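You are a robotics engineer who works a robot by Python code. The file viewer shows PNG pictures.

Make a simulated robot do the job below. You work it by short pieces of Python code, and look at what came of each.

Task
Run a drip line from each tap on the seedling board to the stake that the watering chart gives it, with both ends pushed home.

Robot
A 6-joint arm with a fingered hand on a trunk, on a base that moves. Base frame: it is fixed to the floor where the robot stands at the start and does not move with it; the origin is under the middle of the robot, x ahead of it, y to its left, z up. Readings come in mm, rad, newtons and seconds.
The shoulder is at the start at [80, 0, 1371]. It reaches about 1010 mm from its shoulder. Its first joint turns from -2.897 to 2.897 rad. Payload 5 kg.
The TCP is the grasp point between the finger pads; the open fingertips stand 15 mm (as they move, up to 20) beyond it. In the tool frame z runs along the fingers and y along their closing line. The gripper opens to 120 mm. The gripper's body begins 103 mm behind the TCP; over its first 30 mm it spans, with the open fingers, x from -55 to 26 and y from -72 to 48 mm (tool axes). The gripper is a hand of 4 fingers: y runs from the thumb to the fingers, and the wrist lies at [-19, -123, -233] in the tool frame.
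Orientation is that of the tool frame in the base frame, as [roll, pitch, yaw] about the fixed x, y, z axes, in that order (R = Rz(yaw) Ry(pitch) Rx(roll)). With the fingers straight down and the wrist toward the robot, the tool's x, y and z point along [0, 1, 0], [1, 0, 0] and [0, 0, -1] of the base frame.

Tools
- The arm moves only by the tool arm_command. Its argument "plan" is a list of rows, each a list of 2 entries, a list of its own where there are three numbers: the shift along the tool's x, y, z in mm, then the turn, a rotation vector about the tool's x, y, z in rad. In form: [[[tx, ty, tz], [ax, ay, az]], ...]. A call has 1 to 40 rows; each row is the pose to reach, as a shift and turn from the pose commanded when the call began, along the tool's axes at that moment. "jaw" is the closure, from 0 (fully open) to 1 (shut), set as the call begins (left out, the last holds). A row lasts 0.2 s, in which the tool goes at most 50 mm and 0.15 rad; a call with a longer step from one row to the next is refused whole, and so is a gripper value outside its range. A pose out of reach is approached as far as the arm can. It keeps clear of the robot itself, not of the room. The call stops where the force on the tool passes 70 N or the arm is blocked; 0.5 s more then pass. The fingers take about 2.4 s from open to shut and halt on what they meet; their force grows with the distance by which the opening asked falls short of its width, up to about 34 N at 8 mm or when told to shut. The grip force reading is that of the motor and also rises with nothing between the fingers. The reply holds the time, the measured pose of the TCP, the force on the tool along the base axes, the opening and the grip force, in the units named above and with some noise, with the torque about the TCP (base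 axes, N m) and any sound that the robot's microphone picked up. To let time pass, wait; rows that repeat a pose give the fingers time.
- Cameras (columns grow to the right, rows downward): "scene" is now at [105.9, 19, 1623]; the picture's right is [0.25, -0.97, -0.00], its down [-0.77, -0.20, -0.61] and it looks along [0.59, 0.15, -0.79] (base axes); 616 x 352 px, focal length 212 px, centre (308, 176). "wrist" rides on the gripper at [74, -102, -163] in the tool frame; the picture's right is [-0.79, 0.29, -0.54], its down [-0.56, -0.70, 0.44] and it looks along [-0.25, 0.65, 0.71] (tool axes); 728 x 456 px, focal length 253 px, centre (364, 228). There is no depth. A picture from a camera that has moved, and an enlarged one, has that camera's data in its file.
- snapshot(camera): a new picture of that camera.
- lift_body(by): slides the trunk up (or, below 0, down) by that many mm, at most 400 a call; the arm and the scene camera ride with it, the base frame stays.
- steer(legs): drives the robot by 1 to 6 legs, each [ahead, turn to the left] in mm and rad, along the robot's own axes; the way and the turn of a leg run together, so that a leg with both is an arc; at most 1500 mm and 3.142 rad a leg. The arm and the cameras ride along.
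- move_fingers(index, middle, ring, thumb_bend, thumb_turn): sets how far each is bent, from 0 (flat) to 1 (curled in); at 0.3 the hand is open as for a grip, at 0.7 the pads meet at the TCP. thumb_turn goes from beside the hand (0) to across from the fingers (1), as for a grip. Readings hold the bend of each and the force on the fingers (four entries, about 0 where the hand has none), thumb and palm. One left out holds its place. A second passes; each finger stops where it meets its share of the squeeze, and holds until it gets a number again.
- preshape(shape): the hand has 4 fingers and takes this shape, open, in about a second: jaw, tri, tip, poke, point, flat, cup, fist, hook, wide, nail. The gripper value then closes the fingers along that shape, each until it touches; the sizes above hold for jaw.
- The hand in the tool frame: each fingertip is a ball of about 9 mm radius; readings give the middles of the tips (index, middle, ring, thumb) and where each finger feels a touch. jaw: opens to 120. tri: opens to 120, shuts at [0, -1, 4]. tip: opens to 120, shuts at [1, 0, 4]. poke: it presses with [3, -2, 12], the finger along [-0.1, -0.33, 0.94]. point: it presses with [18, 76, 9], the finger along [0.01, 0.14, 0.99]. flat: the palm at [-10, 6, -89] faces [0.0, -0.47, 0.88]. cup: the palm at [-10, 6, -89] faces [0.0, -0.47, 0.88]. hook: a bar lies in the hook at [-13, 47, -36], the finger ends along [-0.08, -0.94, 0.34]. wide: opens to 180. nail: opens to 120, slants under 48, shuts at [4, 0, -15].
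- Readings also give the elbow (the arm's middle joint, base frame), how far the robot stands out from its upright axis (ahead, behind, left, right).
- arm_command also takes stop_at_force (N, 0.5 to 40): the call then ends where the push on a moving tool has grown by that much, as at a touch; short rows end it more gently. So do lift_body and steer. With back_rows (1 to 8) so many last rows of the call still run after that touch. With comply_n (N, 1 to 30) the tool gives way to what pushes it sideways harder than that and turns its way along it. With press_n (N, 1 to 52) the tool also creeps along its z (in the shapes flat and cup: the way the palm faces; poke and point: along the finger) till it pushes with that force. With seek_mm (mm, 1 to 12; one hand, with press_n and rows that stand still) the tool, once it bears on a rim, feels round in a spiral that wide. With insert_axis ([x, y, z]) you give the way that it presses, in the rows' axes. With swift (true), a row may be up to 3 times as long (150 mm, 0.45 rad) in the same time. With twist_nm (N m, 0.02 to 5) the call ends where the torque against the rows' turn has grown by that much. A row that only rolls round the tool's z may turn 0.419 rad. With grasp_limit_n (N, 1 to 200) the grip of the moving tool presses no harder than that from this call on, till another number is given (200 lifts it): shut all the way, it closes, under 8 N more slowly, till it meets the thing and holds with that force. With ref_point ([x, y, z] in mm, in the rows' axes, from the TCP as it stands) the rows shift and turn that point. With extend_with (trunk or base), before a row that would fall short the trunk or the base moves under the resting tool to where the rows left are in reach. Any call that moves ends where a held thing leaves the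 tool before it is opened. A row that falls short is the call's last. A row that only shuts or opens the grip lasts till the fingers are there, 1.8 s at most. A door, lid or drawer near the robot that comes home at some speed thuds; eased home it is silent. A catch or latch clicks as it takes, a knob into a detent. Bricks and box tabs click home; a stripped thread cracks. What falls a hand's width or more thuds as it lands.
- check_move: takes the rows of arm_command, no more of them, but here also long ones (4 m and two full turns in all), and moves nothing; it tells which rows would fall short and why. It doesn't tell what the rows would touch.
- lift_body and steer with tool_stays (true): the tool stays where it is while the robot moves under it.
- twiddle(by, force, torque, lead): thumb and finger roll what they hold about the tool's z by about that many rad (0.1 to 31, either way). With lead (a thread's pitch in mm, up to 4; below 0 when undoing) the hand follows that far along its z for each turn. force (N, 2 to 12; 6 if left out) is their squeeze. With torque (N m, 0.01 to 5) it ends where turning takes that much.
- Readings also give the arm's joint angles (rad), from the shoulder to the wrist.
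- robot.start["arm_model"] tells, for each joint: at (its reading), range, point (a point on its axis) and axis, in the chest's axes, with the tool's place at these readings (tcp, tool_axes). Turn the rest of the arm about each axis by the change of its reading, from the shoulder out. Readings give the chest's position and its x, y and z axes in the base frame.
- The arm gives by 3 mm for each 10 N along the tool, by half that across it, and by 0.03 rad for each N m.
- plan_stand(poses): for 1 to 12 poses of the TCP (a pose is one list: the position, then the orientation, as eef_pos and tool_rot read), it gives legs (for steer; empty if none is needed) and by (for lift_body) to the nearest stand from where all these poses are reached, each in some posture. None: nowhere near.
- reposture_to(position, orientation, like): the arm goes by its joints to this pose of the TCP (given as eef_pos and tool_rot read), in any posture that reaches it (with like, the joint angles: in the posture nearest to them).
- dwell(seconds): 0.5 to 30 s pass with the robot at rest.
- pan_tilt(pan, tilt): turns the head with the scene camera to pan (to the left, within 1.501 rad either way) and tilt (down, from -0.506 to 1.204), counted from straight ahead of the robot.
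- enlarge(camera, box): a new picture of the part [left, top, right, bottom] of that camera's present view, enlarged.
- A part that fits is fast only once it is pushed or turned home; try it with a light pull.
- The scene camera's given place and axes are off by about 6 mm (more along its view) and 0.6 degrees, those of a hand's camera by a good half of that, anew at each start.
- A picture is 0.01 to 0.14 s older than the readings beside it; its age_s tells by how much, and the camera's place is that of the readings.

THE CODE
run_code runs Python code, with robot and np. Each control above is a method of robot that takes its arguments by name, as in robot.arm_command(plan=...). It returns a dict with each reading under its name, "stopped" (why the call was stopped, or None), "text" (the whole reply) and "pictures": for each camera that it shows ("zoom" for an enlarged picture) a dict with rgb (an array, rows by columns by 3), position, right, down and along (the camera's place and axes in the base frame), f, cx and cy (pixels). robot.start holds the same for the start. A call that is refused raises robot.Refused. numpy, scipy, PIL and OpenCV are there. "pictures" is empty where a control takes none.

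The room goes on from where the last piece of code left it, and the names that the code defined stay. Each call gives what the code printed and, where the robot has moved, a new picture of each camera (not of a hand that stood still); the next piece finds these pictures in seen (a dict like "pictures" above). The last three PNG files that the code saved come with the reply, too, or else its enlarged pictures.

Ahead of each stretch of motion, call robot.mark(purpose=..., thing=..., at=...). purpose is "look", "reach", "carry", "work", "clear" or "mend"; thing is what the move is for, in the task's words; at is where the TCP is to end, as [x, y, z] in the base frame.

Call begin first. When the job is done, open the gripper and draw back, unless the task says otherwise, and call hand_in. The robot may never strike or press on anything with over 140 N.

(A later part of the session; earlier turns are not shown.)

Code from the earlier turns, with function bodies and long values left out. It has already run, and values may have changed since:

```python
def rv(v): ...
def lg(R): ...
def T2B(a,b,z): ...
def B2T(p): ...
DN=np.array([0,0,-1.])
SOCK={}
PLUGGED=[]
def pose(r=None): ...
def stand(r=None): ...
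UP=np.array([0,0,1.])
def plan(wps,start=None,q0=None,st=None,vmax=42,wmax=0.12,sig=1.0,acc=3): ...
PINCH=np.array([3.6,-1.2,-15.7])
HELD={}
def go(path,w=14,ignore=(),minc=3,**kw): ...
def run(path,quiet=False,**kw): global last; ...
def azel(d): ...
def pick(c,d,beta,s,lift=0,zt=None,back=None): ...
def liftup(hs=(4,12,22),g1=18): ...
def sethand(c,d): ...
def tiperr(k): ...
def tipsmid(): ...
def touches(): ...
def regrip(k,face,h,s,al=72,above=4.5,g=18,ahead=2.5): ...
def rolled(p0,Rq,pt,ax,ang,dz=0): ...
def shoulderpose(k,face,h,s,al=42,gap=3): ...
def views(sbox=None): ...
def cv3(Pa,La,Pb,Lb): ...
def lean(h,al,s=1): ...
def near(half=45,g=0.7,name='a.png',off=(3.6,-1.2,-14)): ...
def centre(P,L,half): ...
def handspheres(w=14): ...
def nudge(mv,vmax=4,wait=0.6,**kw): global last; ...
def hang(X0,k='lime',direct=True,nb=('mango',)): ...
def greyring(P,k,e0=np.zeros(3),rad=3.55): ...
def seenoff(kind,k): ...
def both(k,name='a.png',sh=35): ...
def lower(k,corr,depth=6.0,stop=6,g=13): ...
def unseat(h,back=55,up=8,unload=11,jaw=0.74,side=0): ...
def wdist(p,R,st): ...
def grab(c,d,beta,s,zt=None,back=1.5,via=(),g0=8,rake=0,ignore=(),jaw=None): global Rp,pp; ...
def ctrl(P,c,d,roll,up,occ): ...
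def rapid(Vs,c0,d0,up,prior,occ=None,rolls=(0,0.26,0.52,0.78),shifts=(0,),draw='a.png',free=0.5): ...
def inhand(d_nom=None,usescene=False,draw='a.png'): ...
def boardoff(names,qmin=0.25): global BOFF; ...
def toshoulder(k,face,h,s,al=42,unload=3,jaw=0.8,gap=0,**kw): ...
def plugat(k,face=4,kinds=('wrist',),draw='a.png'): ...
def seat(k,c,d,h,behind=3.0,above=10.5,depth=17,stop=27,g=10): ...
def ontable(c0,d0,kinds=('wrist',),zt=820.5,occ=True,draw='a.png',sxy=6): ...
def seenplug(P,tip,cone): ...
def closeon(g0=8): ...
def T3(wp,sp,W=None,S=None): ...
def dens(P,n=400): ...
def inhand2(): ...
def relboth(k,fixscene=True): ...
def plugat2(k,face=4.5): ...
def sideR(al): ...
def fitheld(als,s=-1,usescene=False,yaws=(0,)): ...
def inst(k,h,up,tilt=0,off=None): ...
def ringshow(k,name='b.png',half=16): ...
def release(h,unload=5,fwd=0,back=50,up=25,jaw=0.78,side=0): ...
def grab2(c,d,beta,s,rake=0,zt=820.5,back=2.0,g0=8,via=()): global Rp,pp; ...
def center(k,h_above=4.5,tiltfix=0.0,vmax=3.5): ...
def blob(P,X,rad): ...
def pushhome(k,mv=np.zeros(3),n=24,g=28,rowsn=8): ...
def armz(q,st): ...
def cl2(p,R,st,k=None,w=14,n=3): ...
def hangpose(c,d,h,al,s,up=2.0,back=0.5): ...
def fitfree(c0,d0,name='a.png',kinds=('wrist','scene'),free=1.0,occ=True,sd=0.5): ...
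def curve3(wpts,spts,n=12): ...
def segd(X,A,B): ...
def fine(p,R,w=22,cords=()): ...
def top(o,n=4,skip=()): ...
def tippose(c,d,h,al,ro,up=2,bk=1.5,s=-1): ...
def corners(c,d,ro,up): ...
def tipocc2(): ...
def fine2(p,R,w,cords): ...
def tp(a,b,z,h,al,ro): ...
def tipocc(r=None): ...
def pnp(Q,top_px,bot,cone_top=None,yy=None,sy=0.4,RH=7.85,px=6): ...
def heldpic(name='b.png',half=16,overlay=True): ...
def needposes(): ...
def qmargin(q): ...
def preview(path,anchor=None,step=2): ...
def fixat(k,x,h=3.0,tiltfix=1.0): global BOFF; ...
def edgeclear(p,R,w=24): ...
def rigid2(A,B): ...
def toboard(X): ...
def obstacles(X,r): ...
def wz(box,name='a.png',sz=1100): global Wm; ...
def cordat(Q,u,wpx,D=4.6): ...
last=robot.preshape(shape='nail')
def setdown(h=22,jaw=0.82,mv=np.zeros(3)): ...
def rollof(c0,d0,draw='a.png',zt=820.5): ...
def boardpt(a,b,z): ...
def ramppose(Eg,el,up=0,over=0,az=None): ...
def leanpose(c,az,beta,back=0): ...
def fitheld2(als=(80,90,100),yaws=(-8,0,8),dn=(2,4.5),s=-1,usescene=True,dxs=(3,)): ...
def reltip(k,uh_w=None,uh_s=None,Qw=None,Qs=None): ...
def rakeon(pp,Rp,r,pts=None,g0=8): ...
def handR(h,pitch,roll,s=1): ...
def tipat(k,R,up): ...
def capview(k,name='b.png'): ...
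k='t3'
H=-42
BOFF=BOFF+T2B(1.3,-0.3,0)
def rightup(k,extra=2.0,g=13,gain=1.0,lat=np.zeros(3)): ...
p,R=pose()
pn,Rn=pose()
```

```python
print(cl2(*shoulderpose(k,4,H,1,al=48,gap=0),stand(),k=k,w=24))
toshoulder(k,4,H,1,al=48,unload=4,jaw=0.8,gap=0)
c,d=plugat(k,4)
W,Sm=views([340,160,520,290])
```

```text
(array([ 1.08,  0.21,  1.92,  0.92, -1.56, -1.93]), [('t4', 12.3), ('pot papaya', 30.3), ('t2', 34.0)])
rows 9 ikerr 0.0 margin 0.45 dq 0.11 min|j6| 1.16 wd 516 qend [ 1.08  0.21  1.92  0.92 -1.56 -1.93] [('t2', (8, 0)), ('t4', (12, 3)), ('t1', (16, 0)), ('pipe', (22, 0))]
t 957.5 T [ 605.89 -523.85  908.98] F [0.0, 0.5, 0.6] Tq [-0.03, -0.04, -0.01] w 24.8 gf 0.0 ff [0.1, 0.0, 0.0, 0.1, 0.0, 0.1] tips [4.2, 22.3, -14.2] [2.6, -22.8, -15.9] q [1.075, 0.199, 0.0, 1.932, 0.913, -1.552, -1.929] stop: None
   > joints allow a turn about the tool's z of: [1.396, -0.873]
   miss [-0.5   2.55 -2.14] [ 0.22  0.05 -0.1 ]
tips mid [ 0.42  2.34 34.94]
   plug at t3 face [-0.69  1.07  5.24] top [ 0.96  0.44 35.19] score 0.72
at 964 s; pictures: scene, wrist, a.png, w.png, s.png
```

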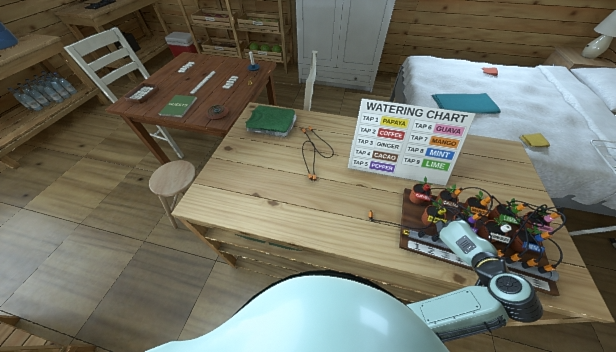

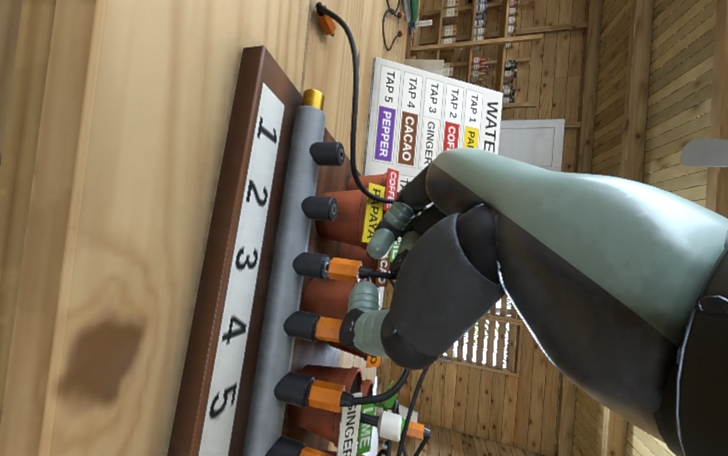

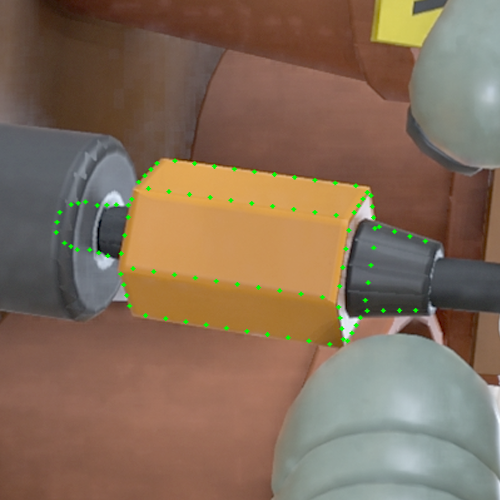

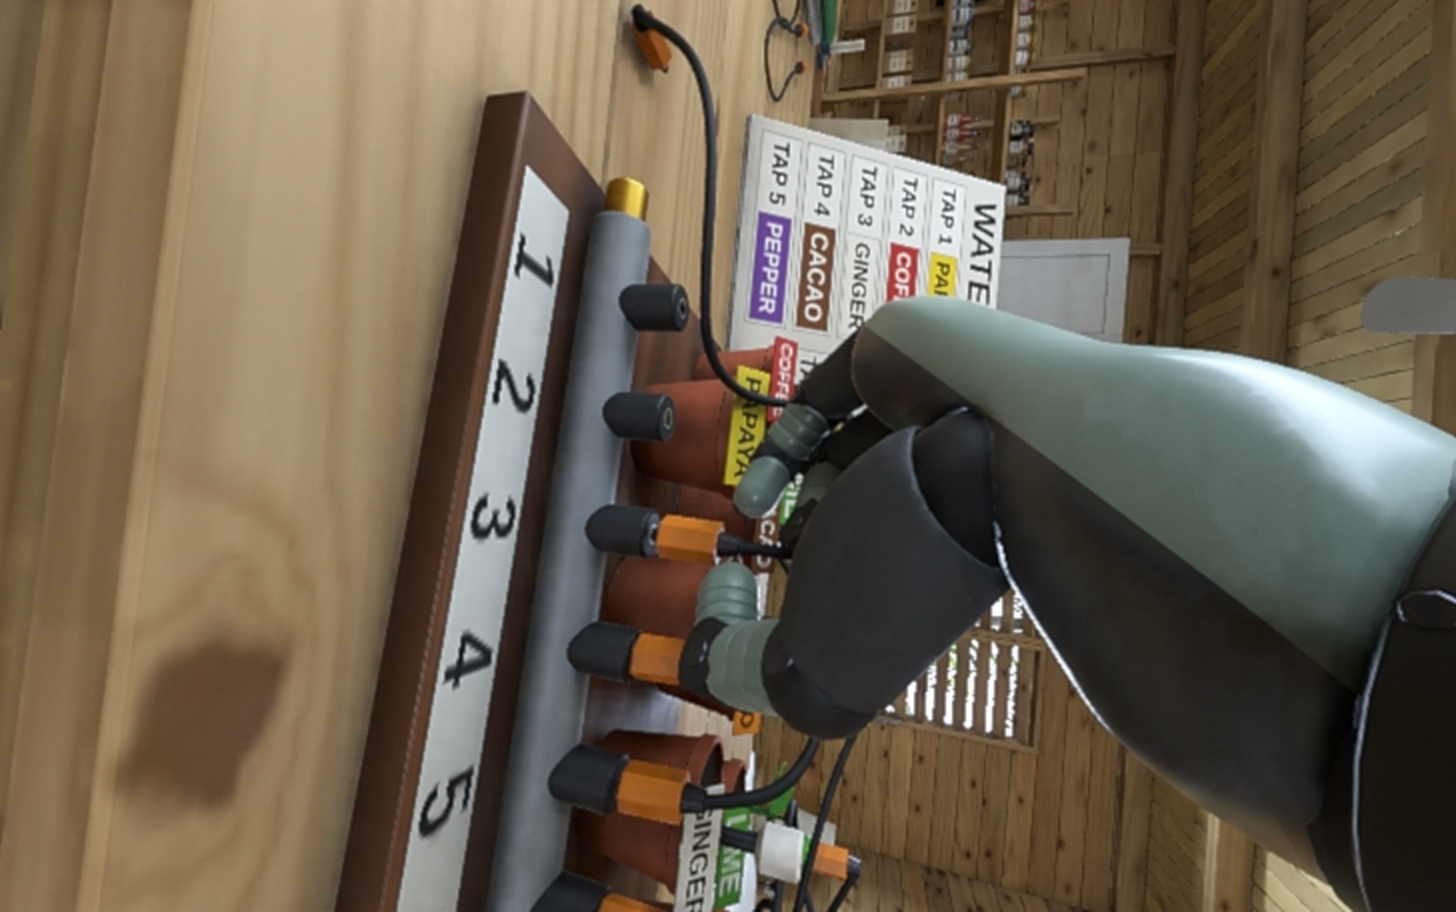

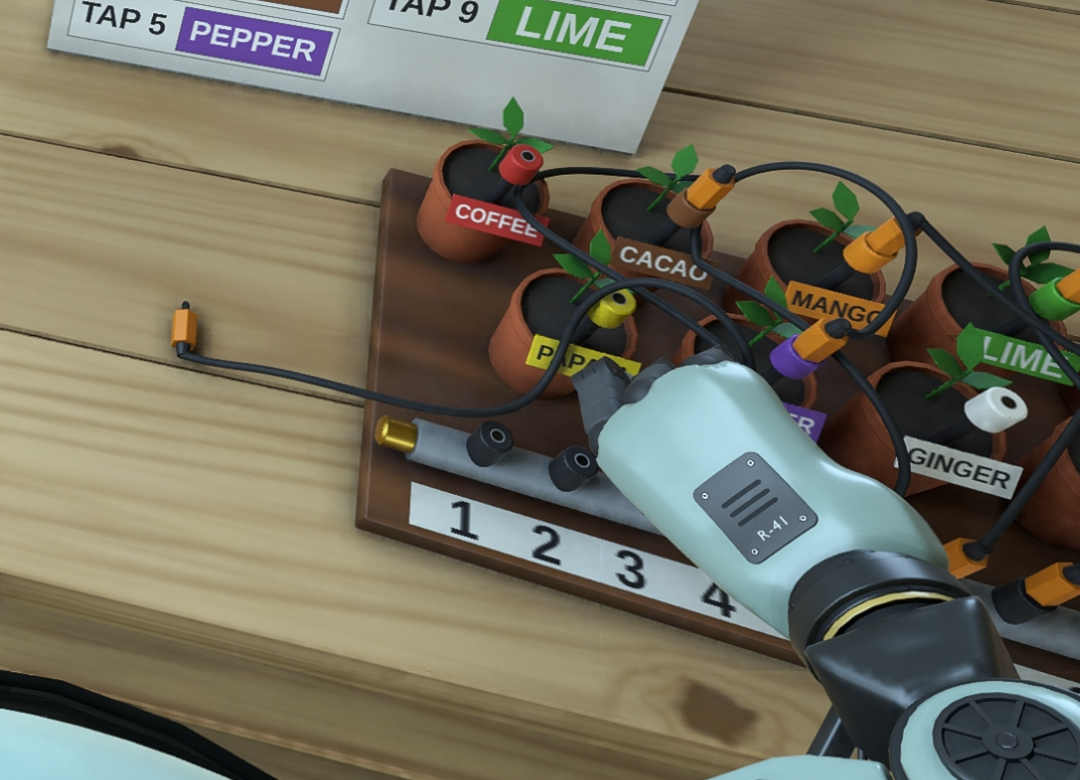

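```python
sn=seat(k,c,d,H);print(sn);Qa=capview(k)
```

```text
move [-1.56  0.06  2.75]
tips mid [-3.35 -0.79 37.46] 0.6 [4.5, 0.0, 0.1, 0.0, 3.3, 0.1]
   touch offsets [ 2.7 -5.6  5.2] [2.3 7.3 6.7]
t 972.2 T [ 603.59 -524.02  907.32] F [0.8, 2.4, 26.3] Tq [0.1, 0.22, -0.04] w 1.2 gf 10.0 ff [28.4, 0.0, 0.0, 0.0, 10.3, 0.0] tips [5.0, 7.5, -14.6] [2.2, -13.1, -17.5] q [1.08, 0.19, 0.0, 1.927, 0.92, -1.539, -1.944] stop: None
   > mean force: [1.24, 1.96, 24.99]
   > touch: [[8.9, 1.7, -6.2], -, -, [8.1, -6.6, -8.2]]
   > joints allow a turn about the tool's z of: [1.396, -1.047]
   > heard: snap
   miss [-0.47  1.18 11.99] [-0.08 -0.39  0.05]
tips mid [-4.29  0.88 33.58]
True
at 973 s; pictures: scene, wrist, b.png
```

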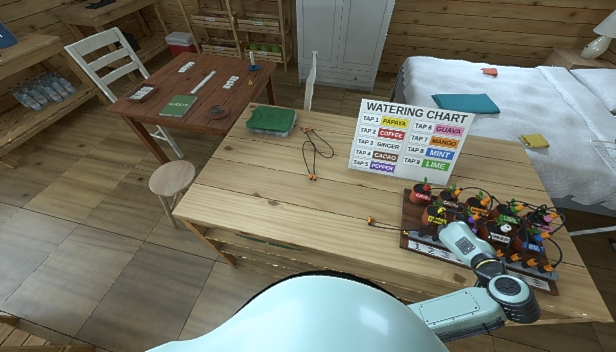

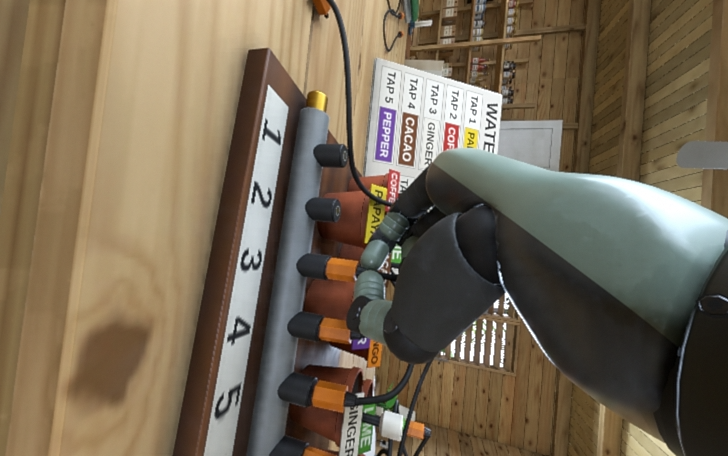

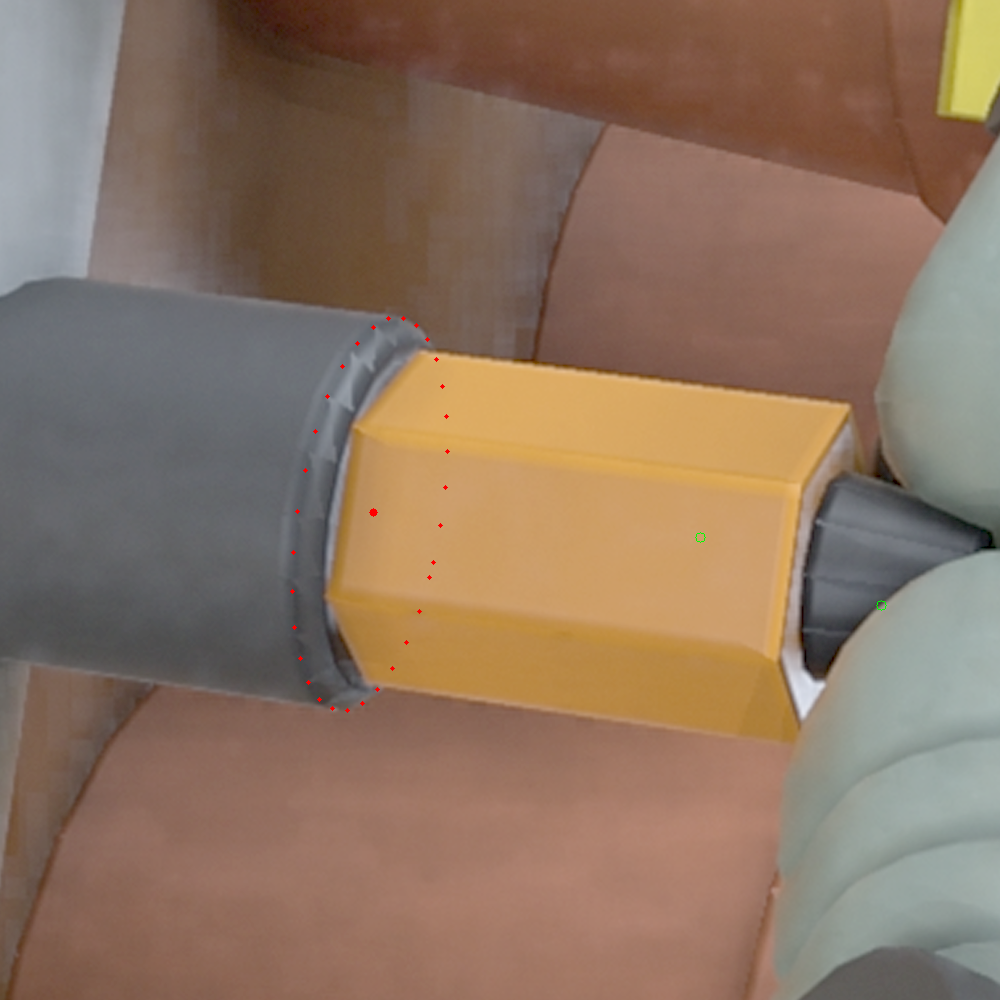

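```python
PLUGGED.append('t3')
unseat(H,back=48,up=25,unload=12,jaw=0.78)
W,Sm=views([340,160,560,290])
```

```text
t 974.6 T [ 568.69 -493.51  934.9 ] F [-0.2, 0.7, 0.0] Tq [0.0, -0.02, 0.03] w 26.5 gf 0.1 ff [0.0, 0.0, 0.1, 0.0, 0.0, 0.0] tips [3.5, 23.6, -13.9] [2.2, -23.9, -15.6] q [1.121, 0.131, 0.0, 2.11, 0.941, -1.646, -1.864] stop: None
   > joints allow a turn about the tool's z of: [1.396, -0.524]
   miss [  0.76  -1.6  -11.42] [-0.    0.41 -0.06]
at 975 s; pictures: scene, wrist, w.png, s.png
```

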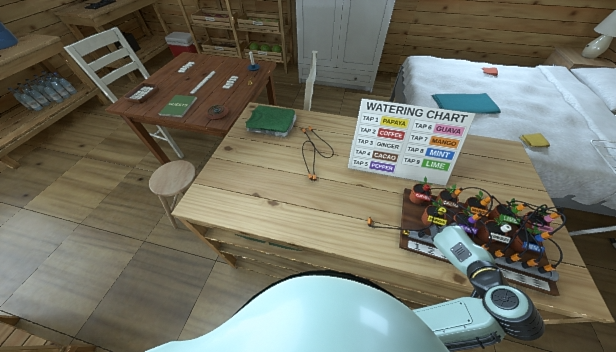

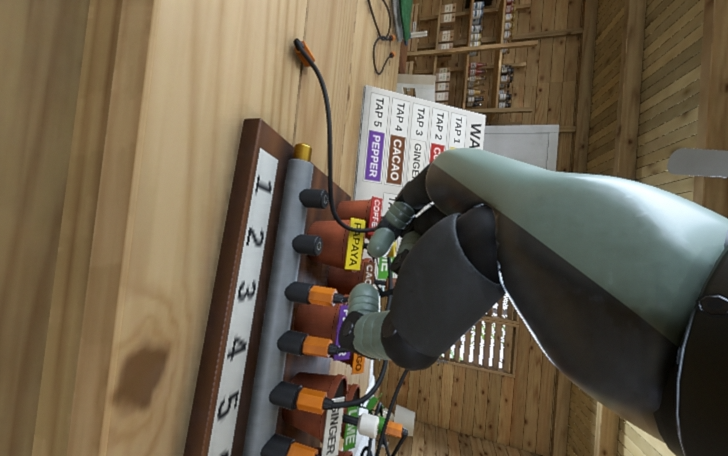

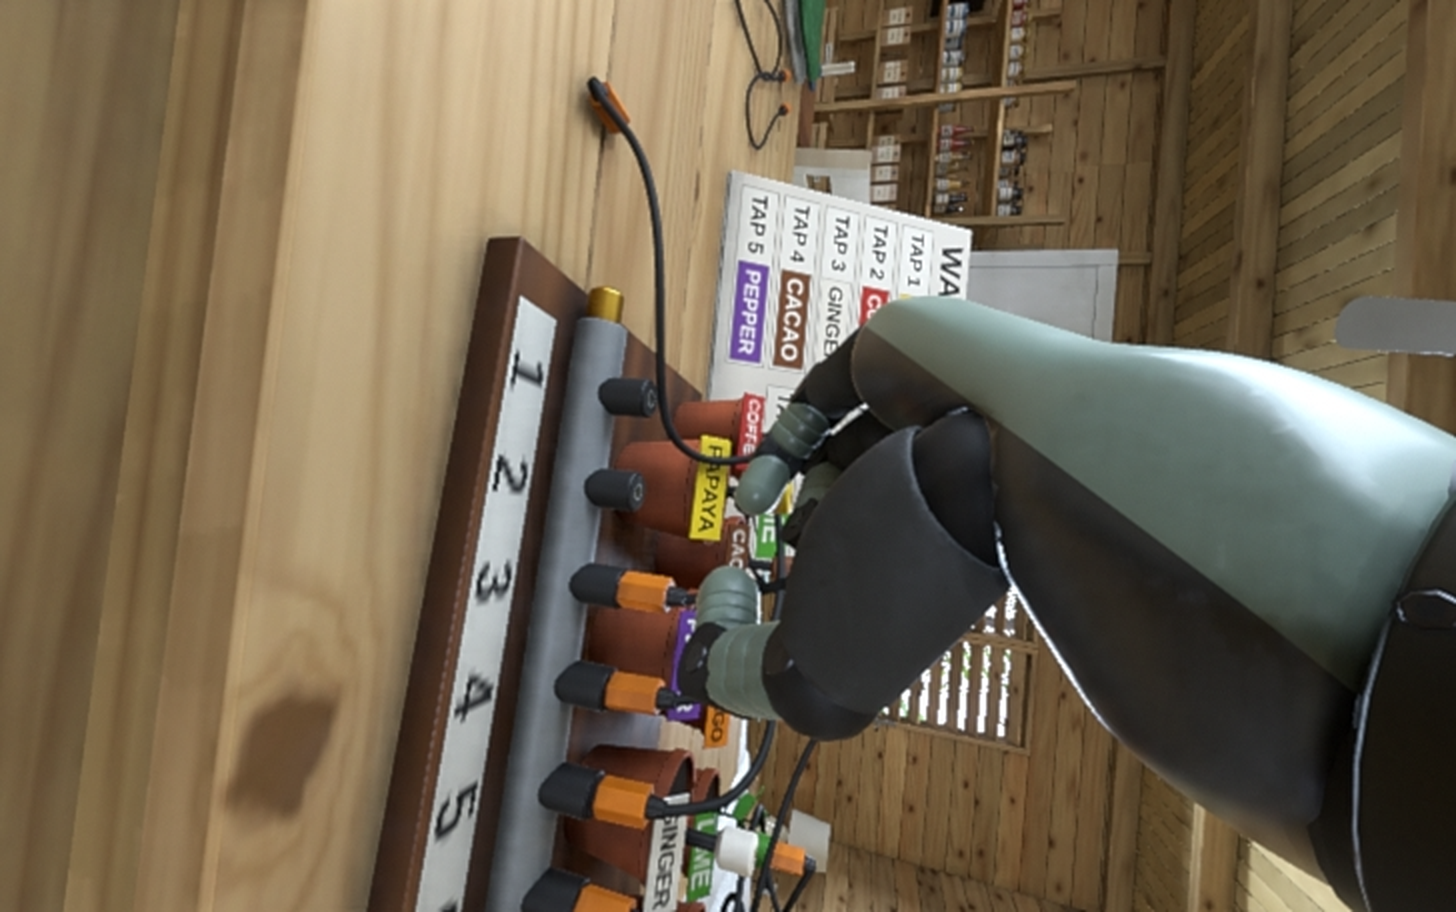

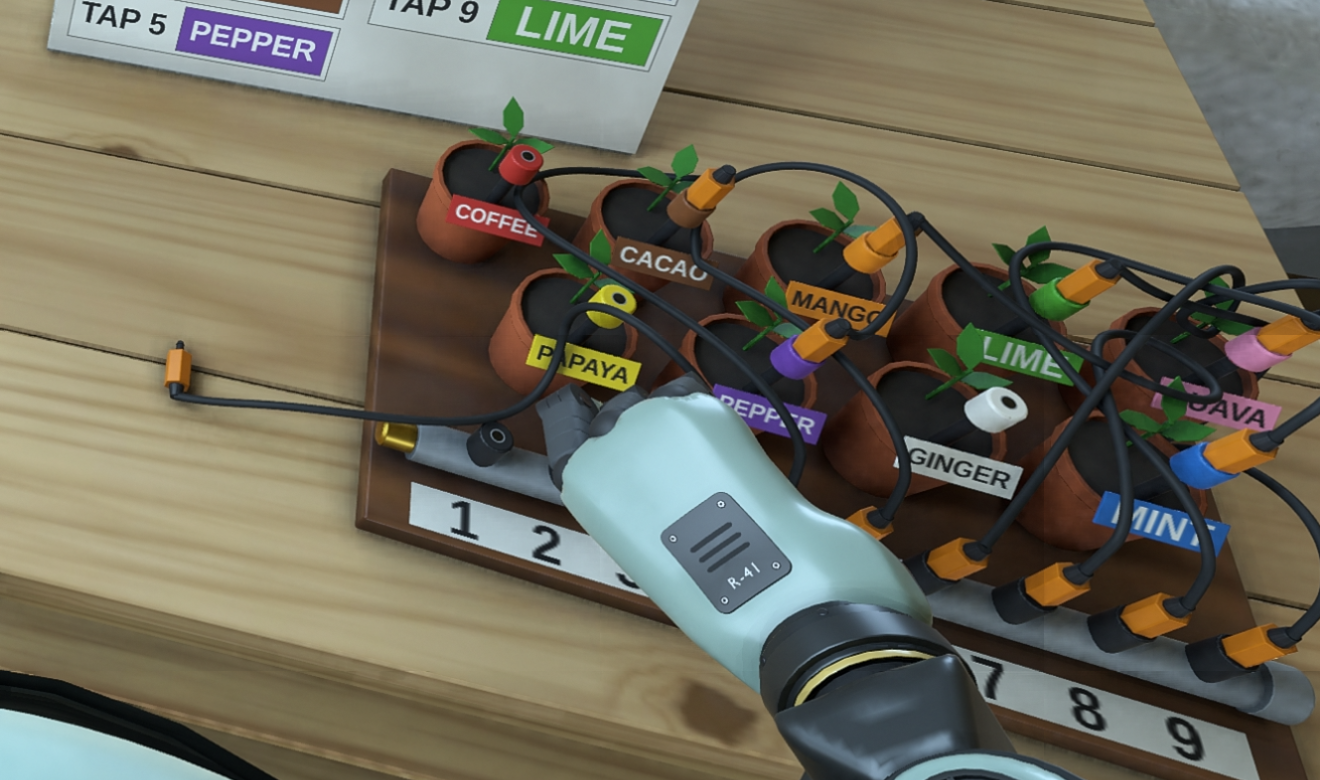

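```python
c0,d0=seenplug(Sm,(181,343),(176,398));c,d=ontable(c0,d0,kinds=('scene','wrist'),occ=False);cW,dW=c.copy(),d.copy()
for s_,be in ((1,10),(1,18),(-1,22),(-1,40),(-1,50),(-1,56)):
  for yw in (0,):
    print(s_,be,yw,cl2(*pick(cW,rv(UP*np.radians(yw))@dW,be,s_,zt=820.5),stand(),k='table',w=26))
W0=W
wp=[(595,82),(620,125),(645,175),(657,240),(659,320),(662,400),(678,442),(710,459),(750,459)]
sp=[(200,401),(240,404),(300,411),(380,418),(470,421),(520,405),(552,365),(568,325)]
for X in curve3(wp,sp): print(B2T(X))
```

```text
plug [ 628.66 -259.82  827.82] [-0.7 -0.2] score 0.77 [-1.19  0.68]
1 10 0 (array([-0.02,  0.04,  2.02, -0.72, -1.85,  1.41]), [('pipe', 52.3), ('board', 55.8), ('t1', 94.2)])
1 18 0 (array([-0.03, -0.04,  2.08, -0.7 , -1.73,  1.52]), [('pipe', 51.9), ('board', 55.2), ('t1', 93.5)])
-1 22 0 (array([ 0.6 ,  0.2 ,  1.81,  0.85, -1.98, -1.9 ]), [('pipe', 47.5), ('board', 50.0), ('t1', 79.3)])
-1 40 0 (array([ 0.69,  0.07,  1.9 ,  0.98, -1.79, -2.16]), [('pipe', 46.7), ('board', 47.0), ('t1', 77.9)])
-1 50 0 (array([ 0.73, -0.  ,  1.9 ,  1.08, -1.7 , -2.33]), [('board', 45.2), ('pipe', 46.4), ('t1', 79.5)])
-1 56 0 (array([ 0.76, -0.04,  1.89,  1.14, -1.65, -2.44]), [('board', 44.2), ('pipe', 46.4), ('t1', 81.2)])
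[ 606.3  -272.62  837.27]
[ 602.85 -293.1   851.57]
[ 597.43 -322.87  869.88]
[ 599.12 -364.79  879.69]
[ 607.86 -413.49  882.95]
[ 622.8  -440.2   886.41]
[ 644.64 -453.52  900.86]
[ 659.3  -452.74  921.52]
at 975 s; pictures: a.png
```

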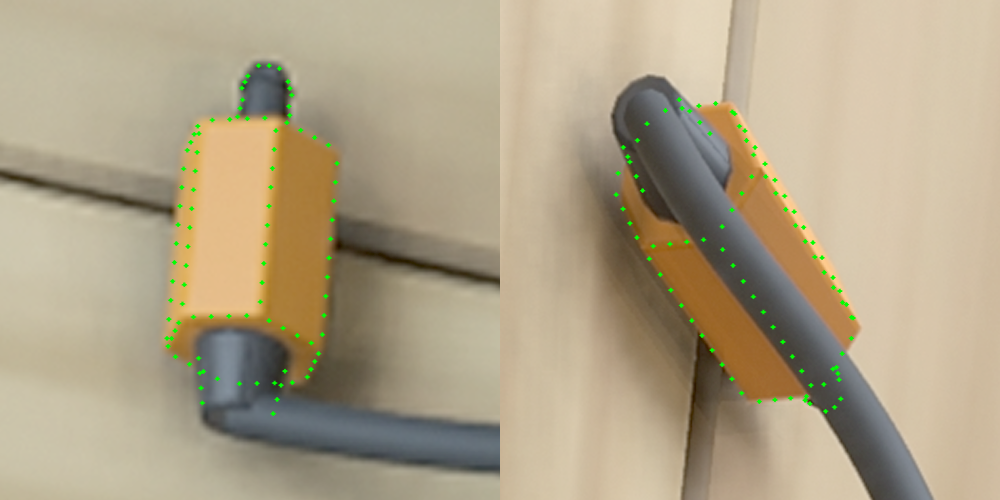

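```python
ph,Rh=pick(cW,dW,20,1,lift=34,zt=820.5)
path=plan([(T2B(570,-490,1000),None),(T2B(625,-420,1040),None),(T2B(655,-300,980),None),(T2B(640,-258,900),None),(ph,Rh,'j')],vmax=36,wmax=0.135,sig=1.0)
preview(path,step=3)
robot.mark(purpose='reach',thing='free end of the line from tap 3',at=(ph-[0,0,34]).round().tolist())
go(path+[path[-1]],w=26,jaw=0.80)
c,d=ontable(cW,dW);cW,dW=c.copy(),d.copy()
W,Sm=views([340,160,560,290])
```

```text
[ 569. -493.  943.] wrist [ 364. -477. 1110.] low 940  barb [135. -66.] [ 1.11  0.14  2.13  0.92 -1.65 -1.8 ]
[ 579. -478. 1001.] wrist [ 389. -425. 1176.] low 999  barb [110. -58.] [ 0.98  0.19  2.32  0.67 -1.66 -1.29]
[ 615. -431. 1031.] wrist [ 432. -367. 1210.] low 1027  barb [ 86. -44.] [ 0.78  0.23  2.41  0.4  -1.69 -0.75]
[ 635. -380. 1020.] wrist [ 461. -317. 1208.] low 1017  barb [ 70. -28.] [ 0.6   0.21  2.44  0.17 -1.71 -0.3 ]
[ 648. -327.  993.] wrist [ 485. -264. 1191.] low 993  barb [ 55. -14.] [ 0.42  0.16  2.43 -0.06 -1.72  0.16]
[ 650. -286.  952.] wrist [ 504. -212. 1160.] low 956  barb [36. -4.] [ 0.24  0.09  2.39 -0.3  -1.74  0.64]
[ 638. -262.  893.] wrist [ 521. -159. 1107.] low 897  barb [15. -0.] [ 0.06  0.01  2.29 -0.55 -1.75  1.14]
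[ 629. -261.  851.] wrist [ 537. -129. 1060.] low 855  barb [-0.  1.] [-0.03 -0.02  2.16 -0.71 -1.78  1.47]
[ 629. -261.  851.] wrist [ 537. -129. 1060.] low 855  barb [-0.  1.] [-0.03 -0.02  2.16 -0.71 -1.78  1.47]
rows 23 ikerr 0.0 margin 0.13 dq 0.19 min|j6| 1.65 wd 433 qend [-0.03 -0.02  2.16 -0.71 -1.78  1.47] [('table', (35, 22)), ('t3', (50, 0)), ('t2', (62, 0)), ('pipe', (62, 21))]
t 979.4 T [ 629.86 -258.6   850.51] F [0.4, 0.4, 0.6] Tq [-0.03, -0.02, -0.02] w 22.8 gf 0.0 ff [0.1, 0.1, 0.1, 0.0, 0.0, 0.1] tips [3.8, 20.4, -14.2] [3.0, -22.1, -16.0] q [-0.038, -0.028, 0.0, 2.164, -0.71, -1.773, 1.48] stop: None
   > joints allow a turn about the tool's z of: [0.349, -2.967]
   miss [ 1.29  2.82 -0.23] [-0.28 -0.27  0.16]
plug [ 629.61 -258.98  828.29] [-1.  -0.6] score 0.89 [0. 0.]
at 979 s; pictures: scene, wrist, a.png, w.png, s.png
```

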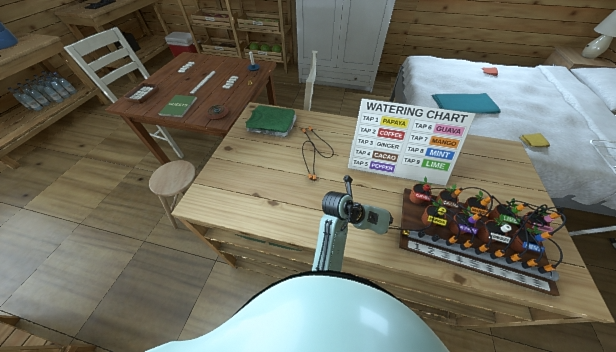

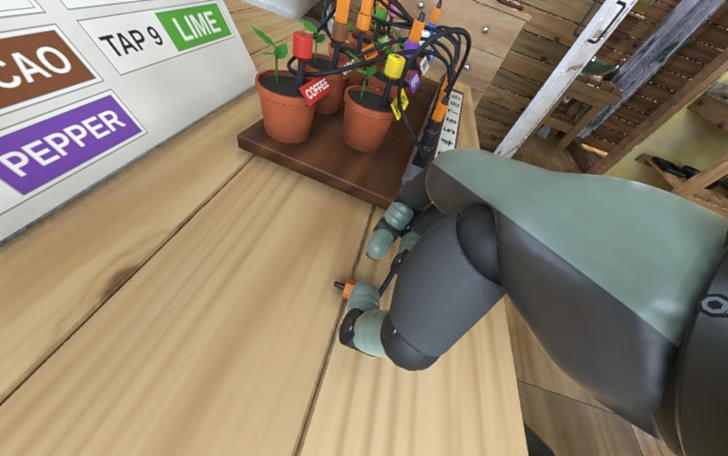

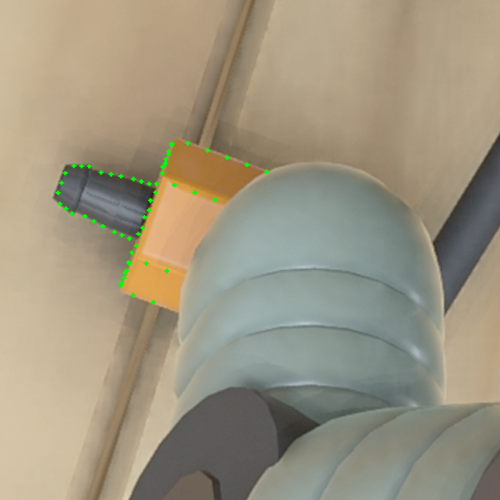

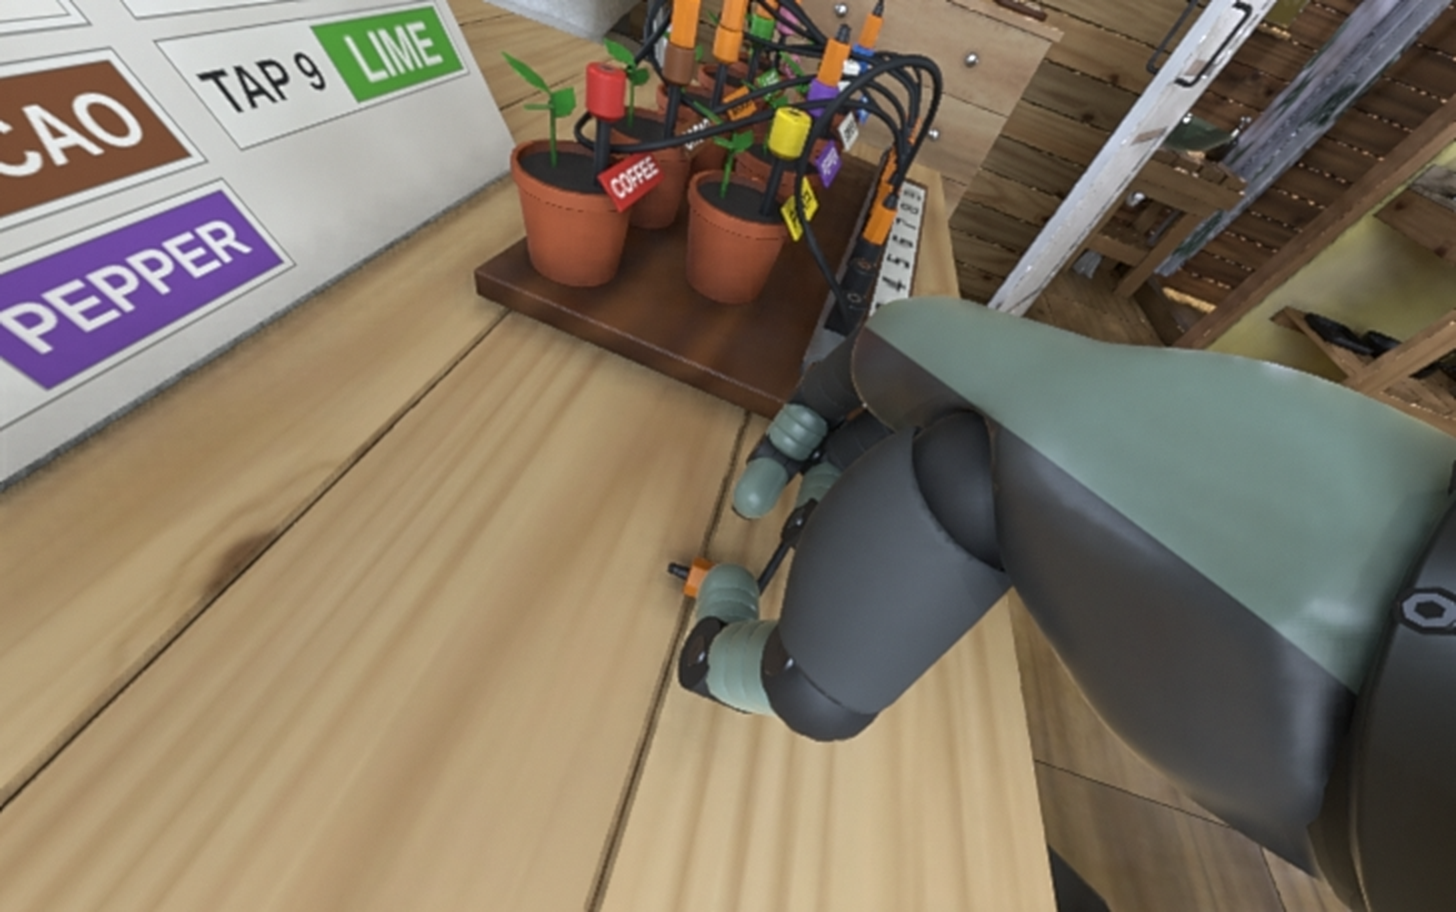

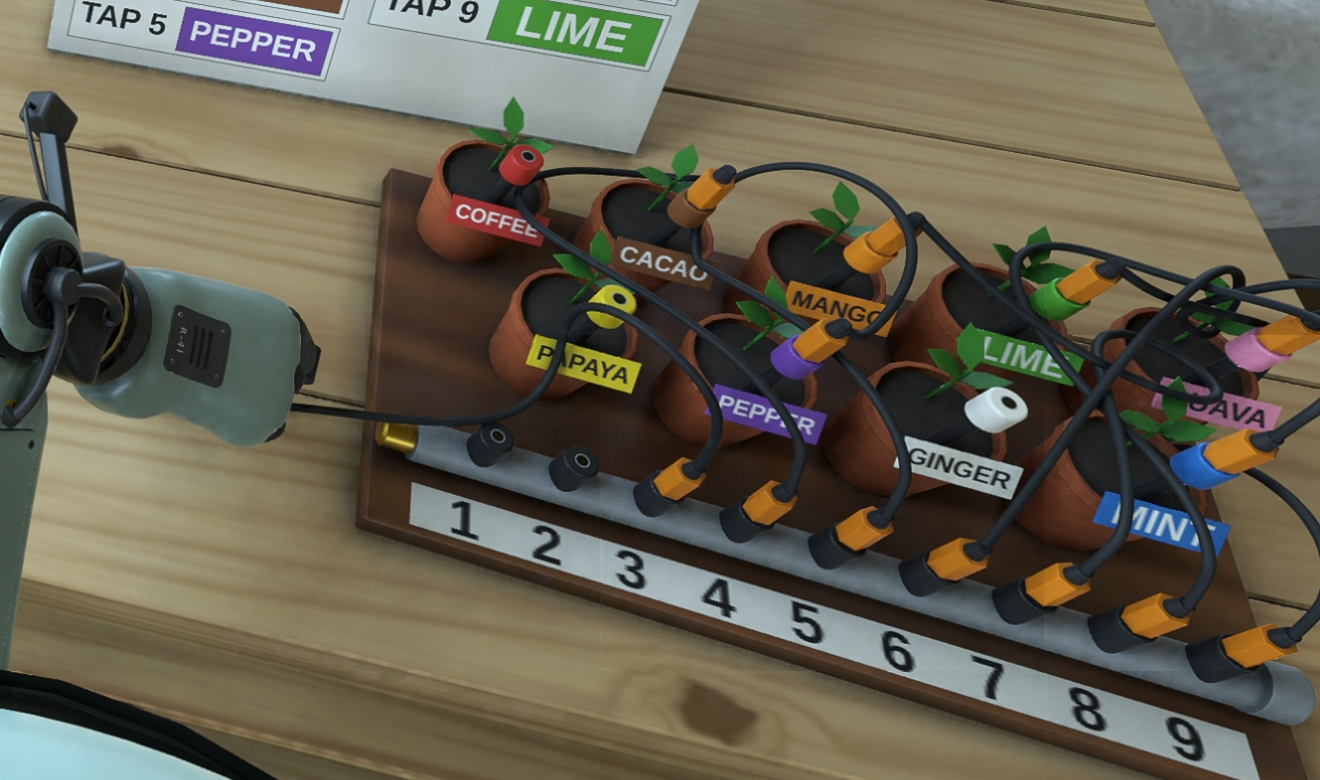

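```python
pp,Rp=pick(cW,dW,20,1,zt=820.5,back=3.0)
path=plan([(pp+[0,0,14],Rp),(pp+[0,0,2.5],Rp)],vmax=10,wmax=0.06,sig=0.4)
go(path+[path[-1]],w=26,ignore=('table',),quiet=True)
c,d=ontable(cW,dW);p,R=pose();print('rel PINCH',R.T@(c-p)-PINCH,'d',R.T@d,last['finger forces'])
```

```text
rows 7 ikerr 0.0 margin 0.24 dq 0.02 min|j6| 1.71 wd 444 qend [-0.03 -0.05  2.09 -0.7  -1.71  1.54] [('pipe', (53, 6)), ('board', (57, 6)), ('t1', (94, 3)), ('pot papaya', (118, 2))]
plug [ 629.37 -256.19  828.48] [-8.4  0.5] score 0.85 [0. 0.]
rel PINCH [-0.86 -3.56  7.28] d [0.94 0.09 0.33] [0.0, 0.0, 0.0, 0.0, 0.0, 0.0]
at 981 s; pictures: scene, wrist, a.png
```

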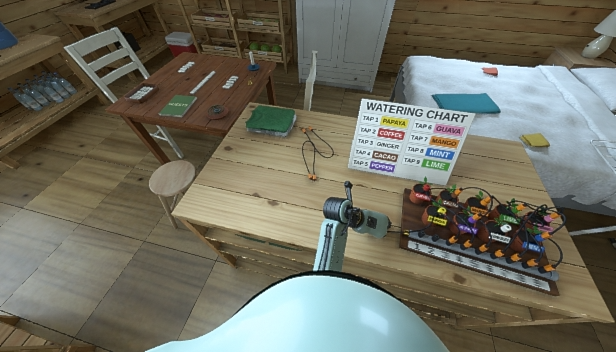

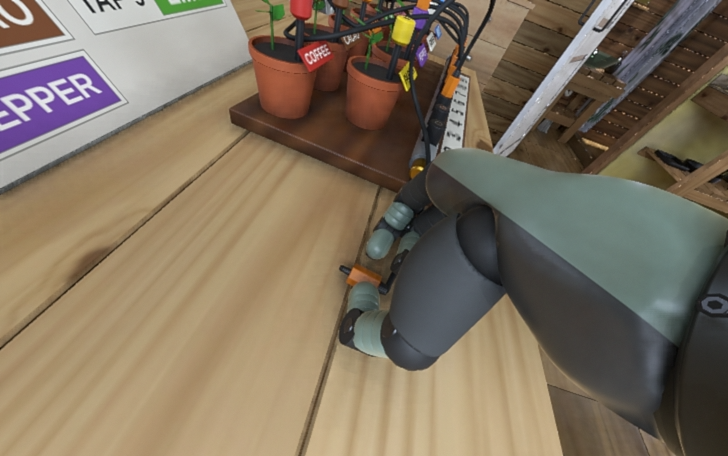

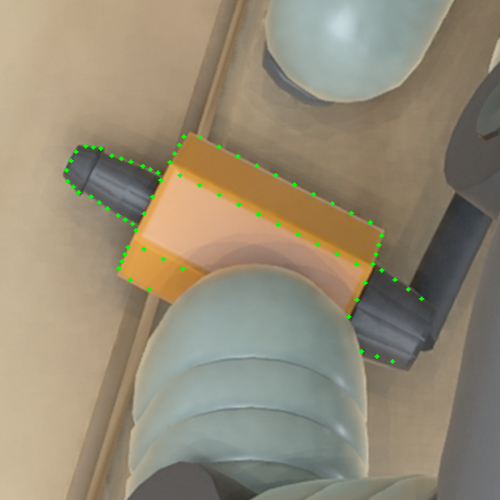

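```python
cW,dW=c.copy(),d.copy()
pp,Rp=pick(cW+T2B(0,0.7,0),rv(UP*np.radians(2))@dW,20,1,zt=820.5,back=4.0)
pn,Rn=pose();e=(pp-pn)*[1,1,0]
run([(pn+e*t-[0,0,z_],rv(lg(Rp@Rn.T)*t)@Rn) for t,z_ in ((0.5,1),(0.9,2.6),(1,4),(1,4.6),(1,4.6))],press_n=2.5,insert_axis=(Rn.T@DN).tolist(),quiet=True)
print(B2T(tipsmid()),last['finger forces'],[l for l in last['text'].split('\n') if l.startswith(('touch','mean'))])
ok=closeon(8)
if ok:
    liftup(hs=(4,12,24),g1=14);touches();fitheld2(als=(70,80,92),yaws=(-6,2),dn=(0.5,4),s=1,usescene=False,dxs=(3,))
```

```text
[ 625.11 -253.78  831.25] [0.1, 0.0, 0.1, 0.0, 2.6, 0.0] ['touch: [-, -, -, [-2.2, -24.0, -7.9]]']
gap 27.1 [6.5, 0.0, 0.1, 0.1, 9.2, 0.1] ['touch: [[5.5, 4.3, -15.9], -, -, [1.5, -10.3, -13.9]]']
t 985.0 T [ 626.1  -255.94  836.45] F [0.8, 0.1, 0.2] Tq [0.01, 0.01, -0.04] w 7.3 gf 6.7 ff [7.3, 0.0, 0.1, 0.0, 7.2, 0.0] tips [5.4, 11.0, -15.1] [3.4, -16.8, -16.4] q [-0.065, -0.016, 0.0, 2.11, -0.745, -1.819, 1.597] stop: None
   > touch: [[4.8, 5.0, -15.9], -, -, [3.1, -9.9, -15.2]]
   > joints allow a turn about the tool's z of: [0.175, -1.047]
   miss [-0.89 -0.22 -2.3 ] [-0.04 -0.13 -0.03]
   touch offsets [-0.6 -6.  -0.8] [-0.3  6.9  1.2]
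[0.26, 0.27, 0.27, 0.29, 0.31] held c [  6.72  -2.42 -11.76] rel. tips [2.32 0.48 3.99] alpha 94.9 yaw 3.0 roll 18 score 0.31 off [0. 0.] tip [ 26.62  -1.37 -13.47]
at 985 s; pictures: scene, wrist, a.png
```

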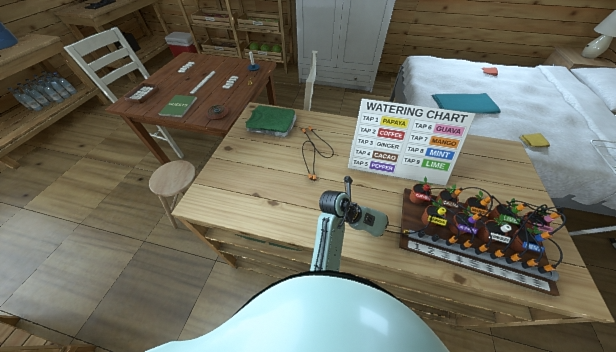

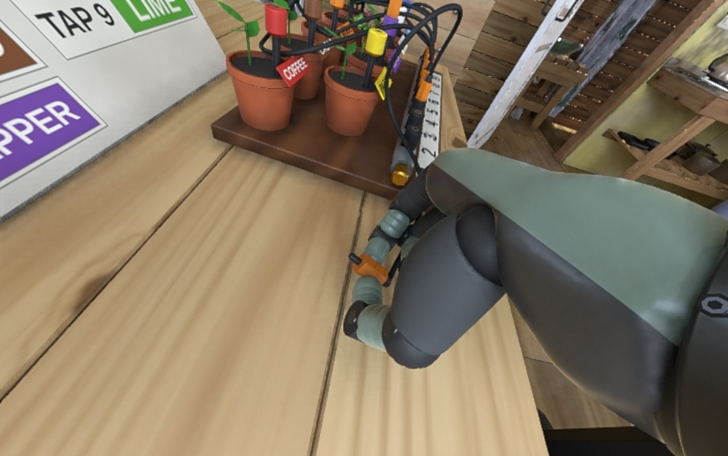

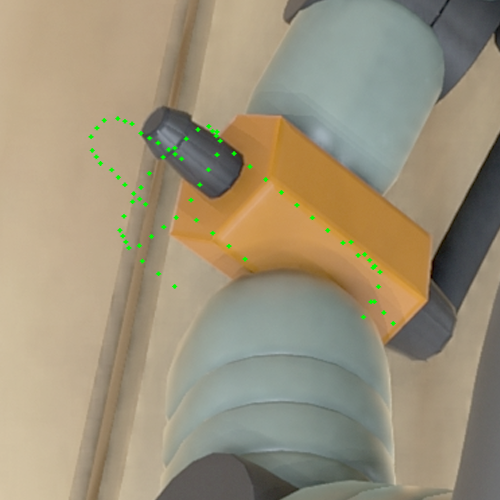

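```python
fitheld2(als=(100,110,120),yaws=(-4,4),dn=(0,),s=1,usescene=False,dxs=(1,3))
```

```text
[0.85, 0.86, 0.86, 0.86, 0.86] held c [  5.08  -2.27 -18.83] rel. tips [ 0.68  0.63 -3.08] alpha 99.8 yaw -2.9 roll 40 score 0.86 off [0. 0.] tip [ 24.76  -3.27 -22.25]
at 985 s; pictures: a.png
```

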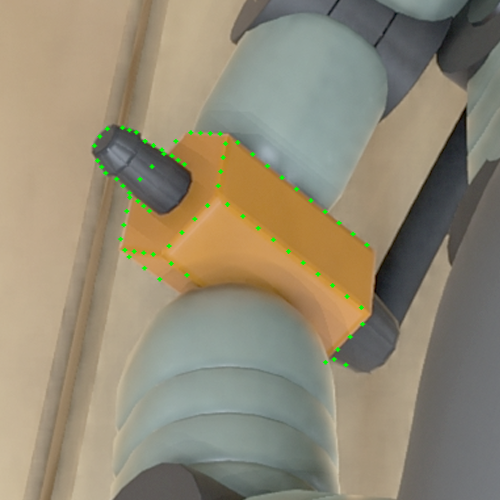

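```python
k='ginger';BOFF=T2B(0,-1.5,0)
for H_ in (-15,-22,-30,-36):
  for pitch in (8,14):
    R=handR(H_,pitch,3);p=tipat(k,R,-2);p2=SOCK[k]+BOFF+[0,0,11]-R@HELD['c']
    print(H_,pitch,'dir',np.round(azel(R@HELD['d'])),'entry',cl2(p,R,stand(),k=k,w=12),'seated',cl2(p2,R,stand(),k=k,w=12,n=2)[1])
H=-27;R1=handR(H,12,2);p1=tipat(k,R1,115)
path=plan([(T2B(640,-275,935),None),(T2B(672,-350,1065),None),(T2B(688,-480,1165),None),(T2B(682,-620,1150),None),(p1,R1,'j')],vmax=34,wmax=0.13,sig=1.0)
preview(path,anchor=SOCK['t3']+[0,0,30],step=3)
robot.mark(purpose='carry',thing='free end of the line from tap 3 to the ginger stake',at=tipat(k,R1,15).round().tolist())
go(path+[path[-1]],w=14,grasp_limit_n=14);touches()
W,Sm=views([360,110,600,290])
```

```text
-15 8 dir [165. -72.] entry (array([ 1.2 ,  0.69,  0.93,  1.49, -1.6 , -2.96]), [('pepper', 20.2), ('mint', 34.4), ('t7', 36.7)]) seated [('pepper', 21.6), ('t7', 30.7)]
-15 14 dir [165. -66.] entry (array([ 1.19,  0.71,  0.97,  1.41, -1.61, -2.85]), [('pepper', 19.9), ('mint', 33.3), ('t7', 42.8)]) seated [('pepper', 21.5), ('t7', 36.6)]
-22 8 dir [158. -72.] entry (array([ 1.19,  0.6 ,  1.11,  1.48, -1.48, -2.87]), [('pepper', 17.3), ('t7', 37.7), ('mint', 38.5)]) seated [('pepper', 16.9), ('t7', 31.4)]
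-22 14 dir [158. -66.] entry (array([ 1.18,  0.62,  1.13,  1.39, -1.5 , -2.76]), [('pepper', 17.7), ('mint', 37.1), ('t7', 42.7)]) seated [('pepper', 16.9), ('t7', 36.5)]
-30 8 dir [150. -72.] entry (array([ 1.18,  0.5 ,  1.27,  1.44, -1.33, -2.79]), [('pepper', 15.8), ('t6', 37.7), ('t7', 38.6)]) seated [('pepper', 14.2), ('t6', 32.3)]
-30 14 dir [150. -66.] entry (array([ 1.17,  0.53,  1.29,  1.34, -1.36, -2.66]), [('pepper', 16.3), ('mint', 39.7), ('t7', 43.0)]) seated [('pepper', 14.4), ('t7', 36.6)]
-36 8 dir [144. -72.] entry (array([ 1.16,  0.44,  1.37,  1.39, -1.22, -2.73]), [('pepper', 13.8), ('t6', 37.0), ('t5', 38.5)]) seated [('pepper', 11.7), ('t6', 31.0)]
-36 14 dir [144. -66.] entry (array([ 1.15,  0.47,  1.39,  1.29, -1.26, -2.59]), [('pepper', 14.5), ('mint', 41.4), ('t7', 42.9)]) seated [('pepper', 11.9), ('t7', 36.7)]
[ 627. -258.  846.] wrist [ 543. -122. 1056.] low 850 chord 268 barb [-3. 30.] [-0.05 -0.01  2.14 -0.72 -1.81  1.54]
[ 638. -273.  916.] wrist [ 510. -176. 1127.] low 921 chord 242 barb [17. 31.] [ 0.12  0.02  2.34 -0.49 -1.76  1.08]
[ 652. -303.  983.] wrist [ 490. -228. 1178.] low 986 chord 224 barb [42. 27.] [ 0.3   0.11  2.44 -0.24 -1.73  0.61]
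[ 666. -335. 1039.] wrist [ 480. -269. 1215.] low 1035 chord 227 barb [63. 17.] [ 0.44  0.21  2.47 -0.03 -1.69  0.19]
[ 675. -377. 1085.] wrist [ 473. -312. 1242.] low 1075 chord 239 barb [79.  1.] [ 0.57  0.31  2.44  0.18 -1.66 -0.2 ]
[ 681. -427. 1124.] wrist [ 467. -363. 1264.] low 1111 chord 256 barb [ 92. -17.] [ 0.7   0.41  2.38  0.39 -1.63 -0.61]
[ 687. -482. 1158.] wrist [ 460. -422. 1281.] low 1145 chord 279 barb [106. -35.] [ 0.82  0.5   2.27  0.61 -1.59 -1.02]
[ 684. -566. 1155.] wrist [ 448. -524. 1266.] low 1132 chord 278 barb [128. -51.] [ 0.99  0.57  2.03  0.89 -1.54 -1.56]
[ 678. -650. 1107.] wrist [ 426. -646. 1186.] low 1053 chord 259 barb [151. -64.] [ 1.14  0.62  1.62  1.24 -1.48 -2.23]
[ 676. -671. 1080.] wrist [ 420. -679. 1143.] low 1013 chord 248 barb [155. -68.] [ 1.18  0.63  1.45  1.34 -1.47 -2.45]
rows 28 ikerr 0.0 margin 0.10 dq 0.23 min|j6| 1.47 wd 612 qend [ 1.18  0.63  1.45  1.34 -1.47 -2.45] [('table', (30, 0)), ('pipe', (63, 0)), ('board', (74, 0)), ('t1', (97, 1))]
t 990.8 T [ 676.83 -675.49 1077.63] F [0.6, -0.9, 0.4] Tq [-0.02, 0.01, 0.01] w 6.3 gf 5.7 ff [7.5, 0.0, 0.0, 0.1, 7.7, 0.0] tips [4.5, 10.7, -14.1] [3.0, -17.1, -15.5] q [1.178, 0.634, 0.0, 1.442, 1.342, -1.47, -2.449] stop: None
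   > touch: [[5.2, 4.7, -14.2], -, -, [2.8, -8.5, -14.9]]
   > joints allow a turn about the tool's z of: [1.92, -0.873]
   miss [ 0.75 -4.58 -2.28] [ 0.4   0.69 -0.17]
   touch offsets [ 0.7 -6.  -0.1] [-0.2  8.6  0.6]
at 998 s; pictures: scene, wrist, w.png, s.png
```

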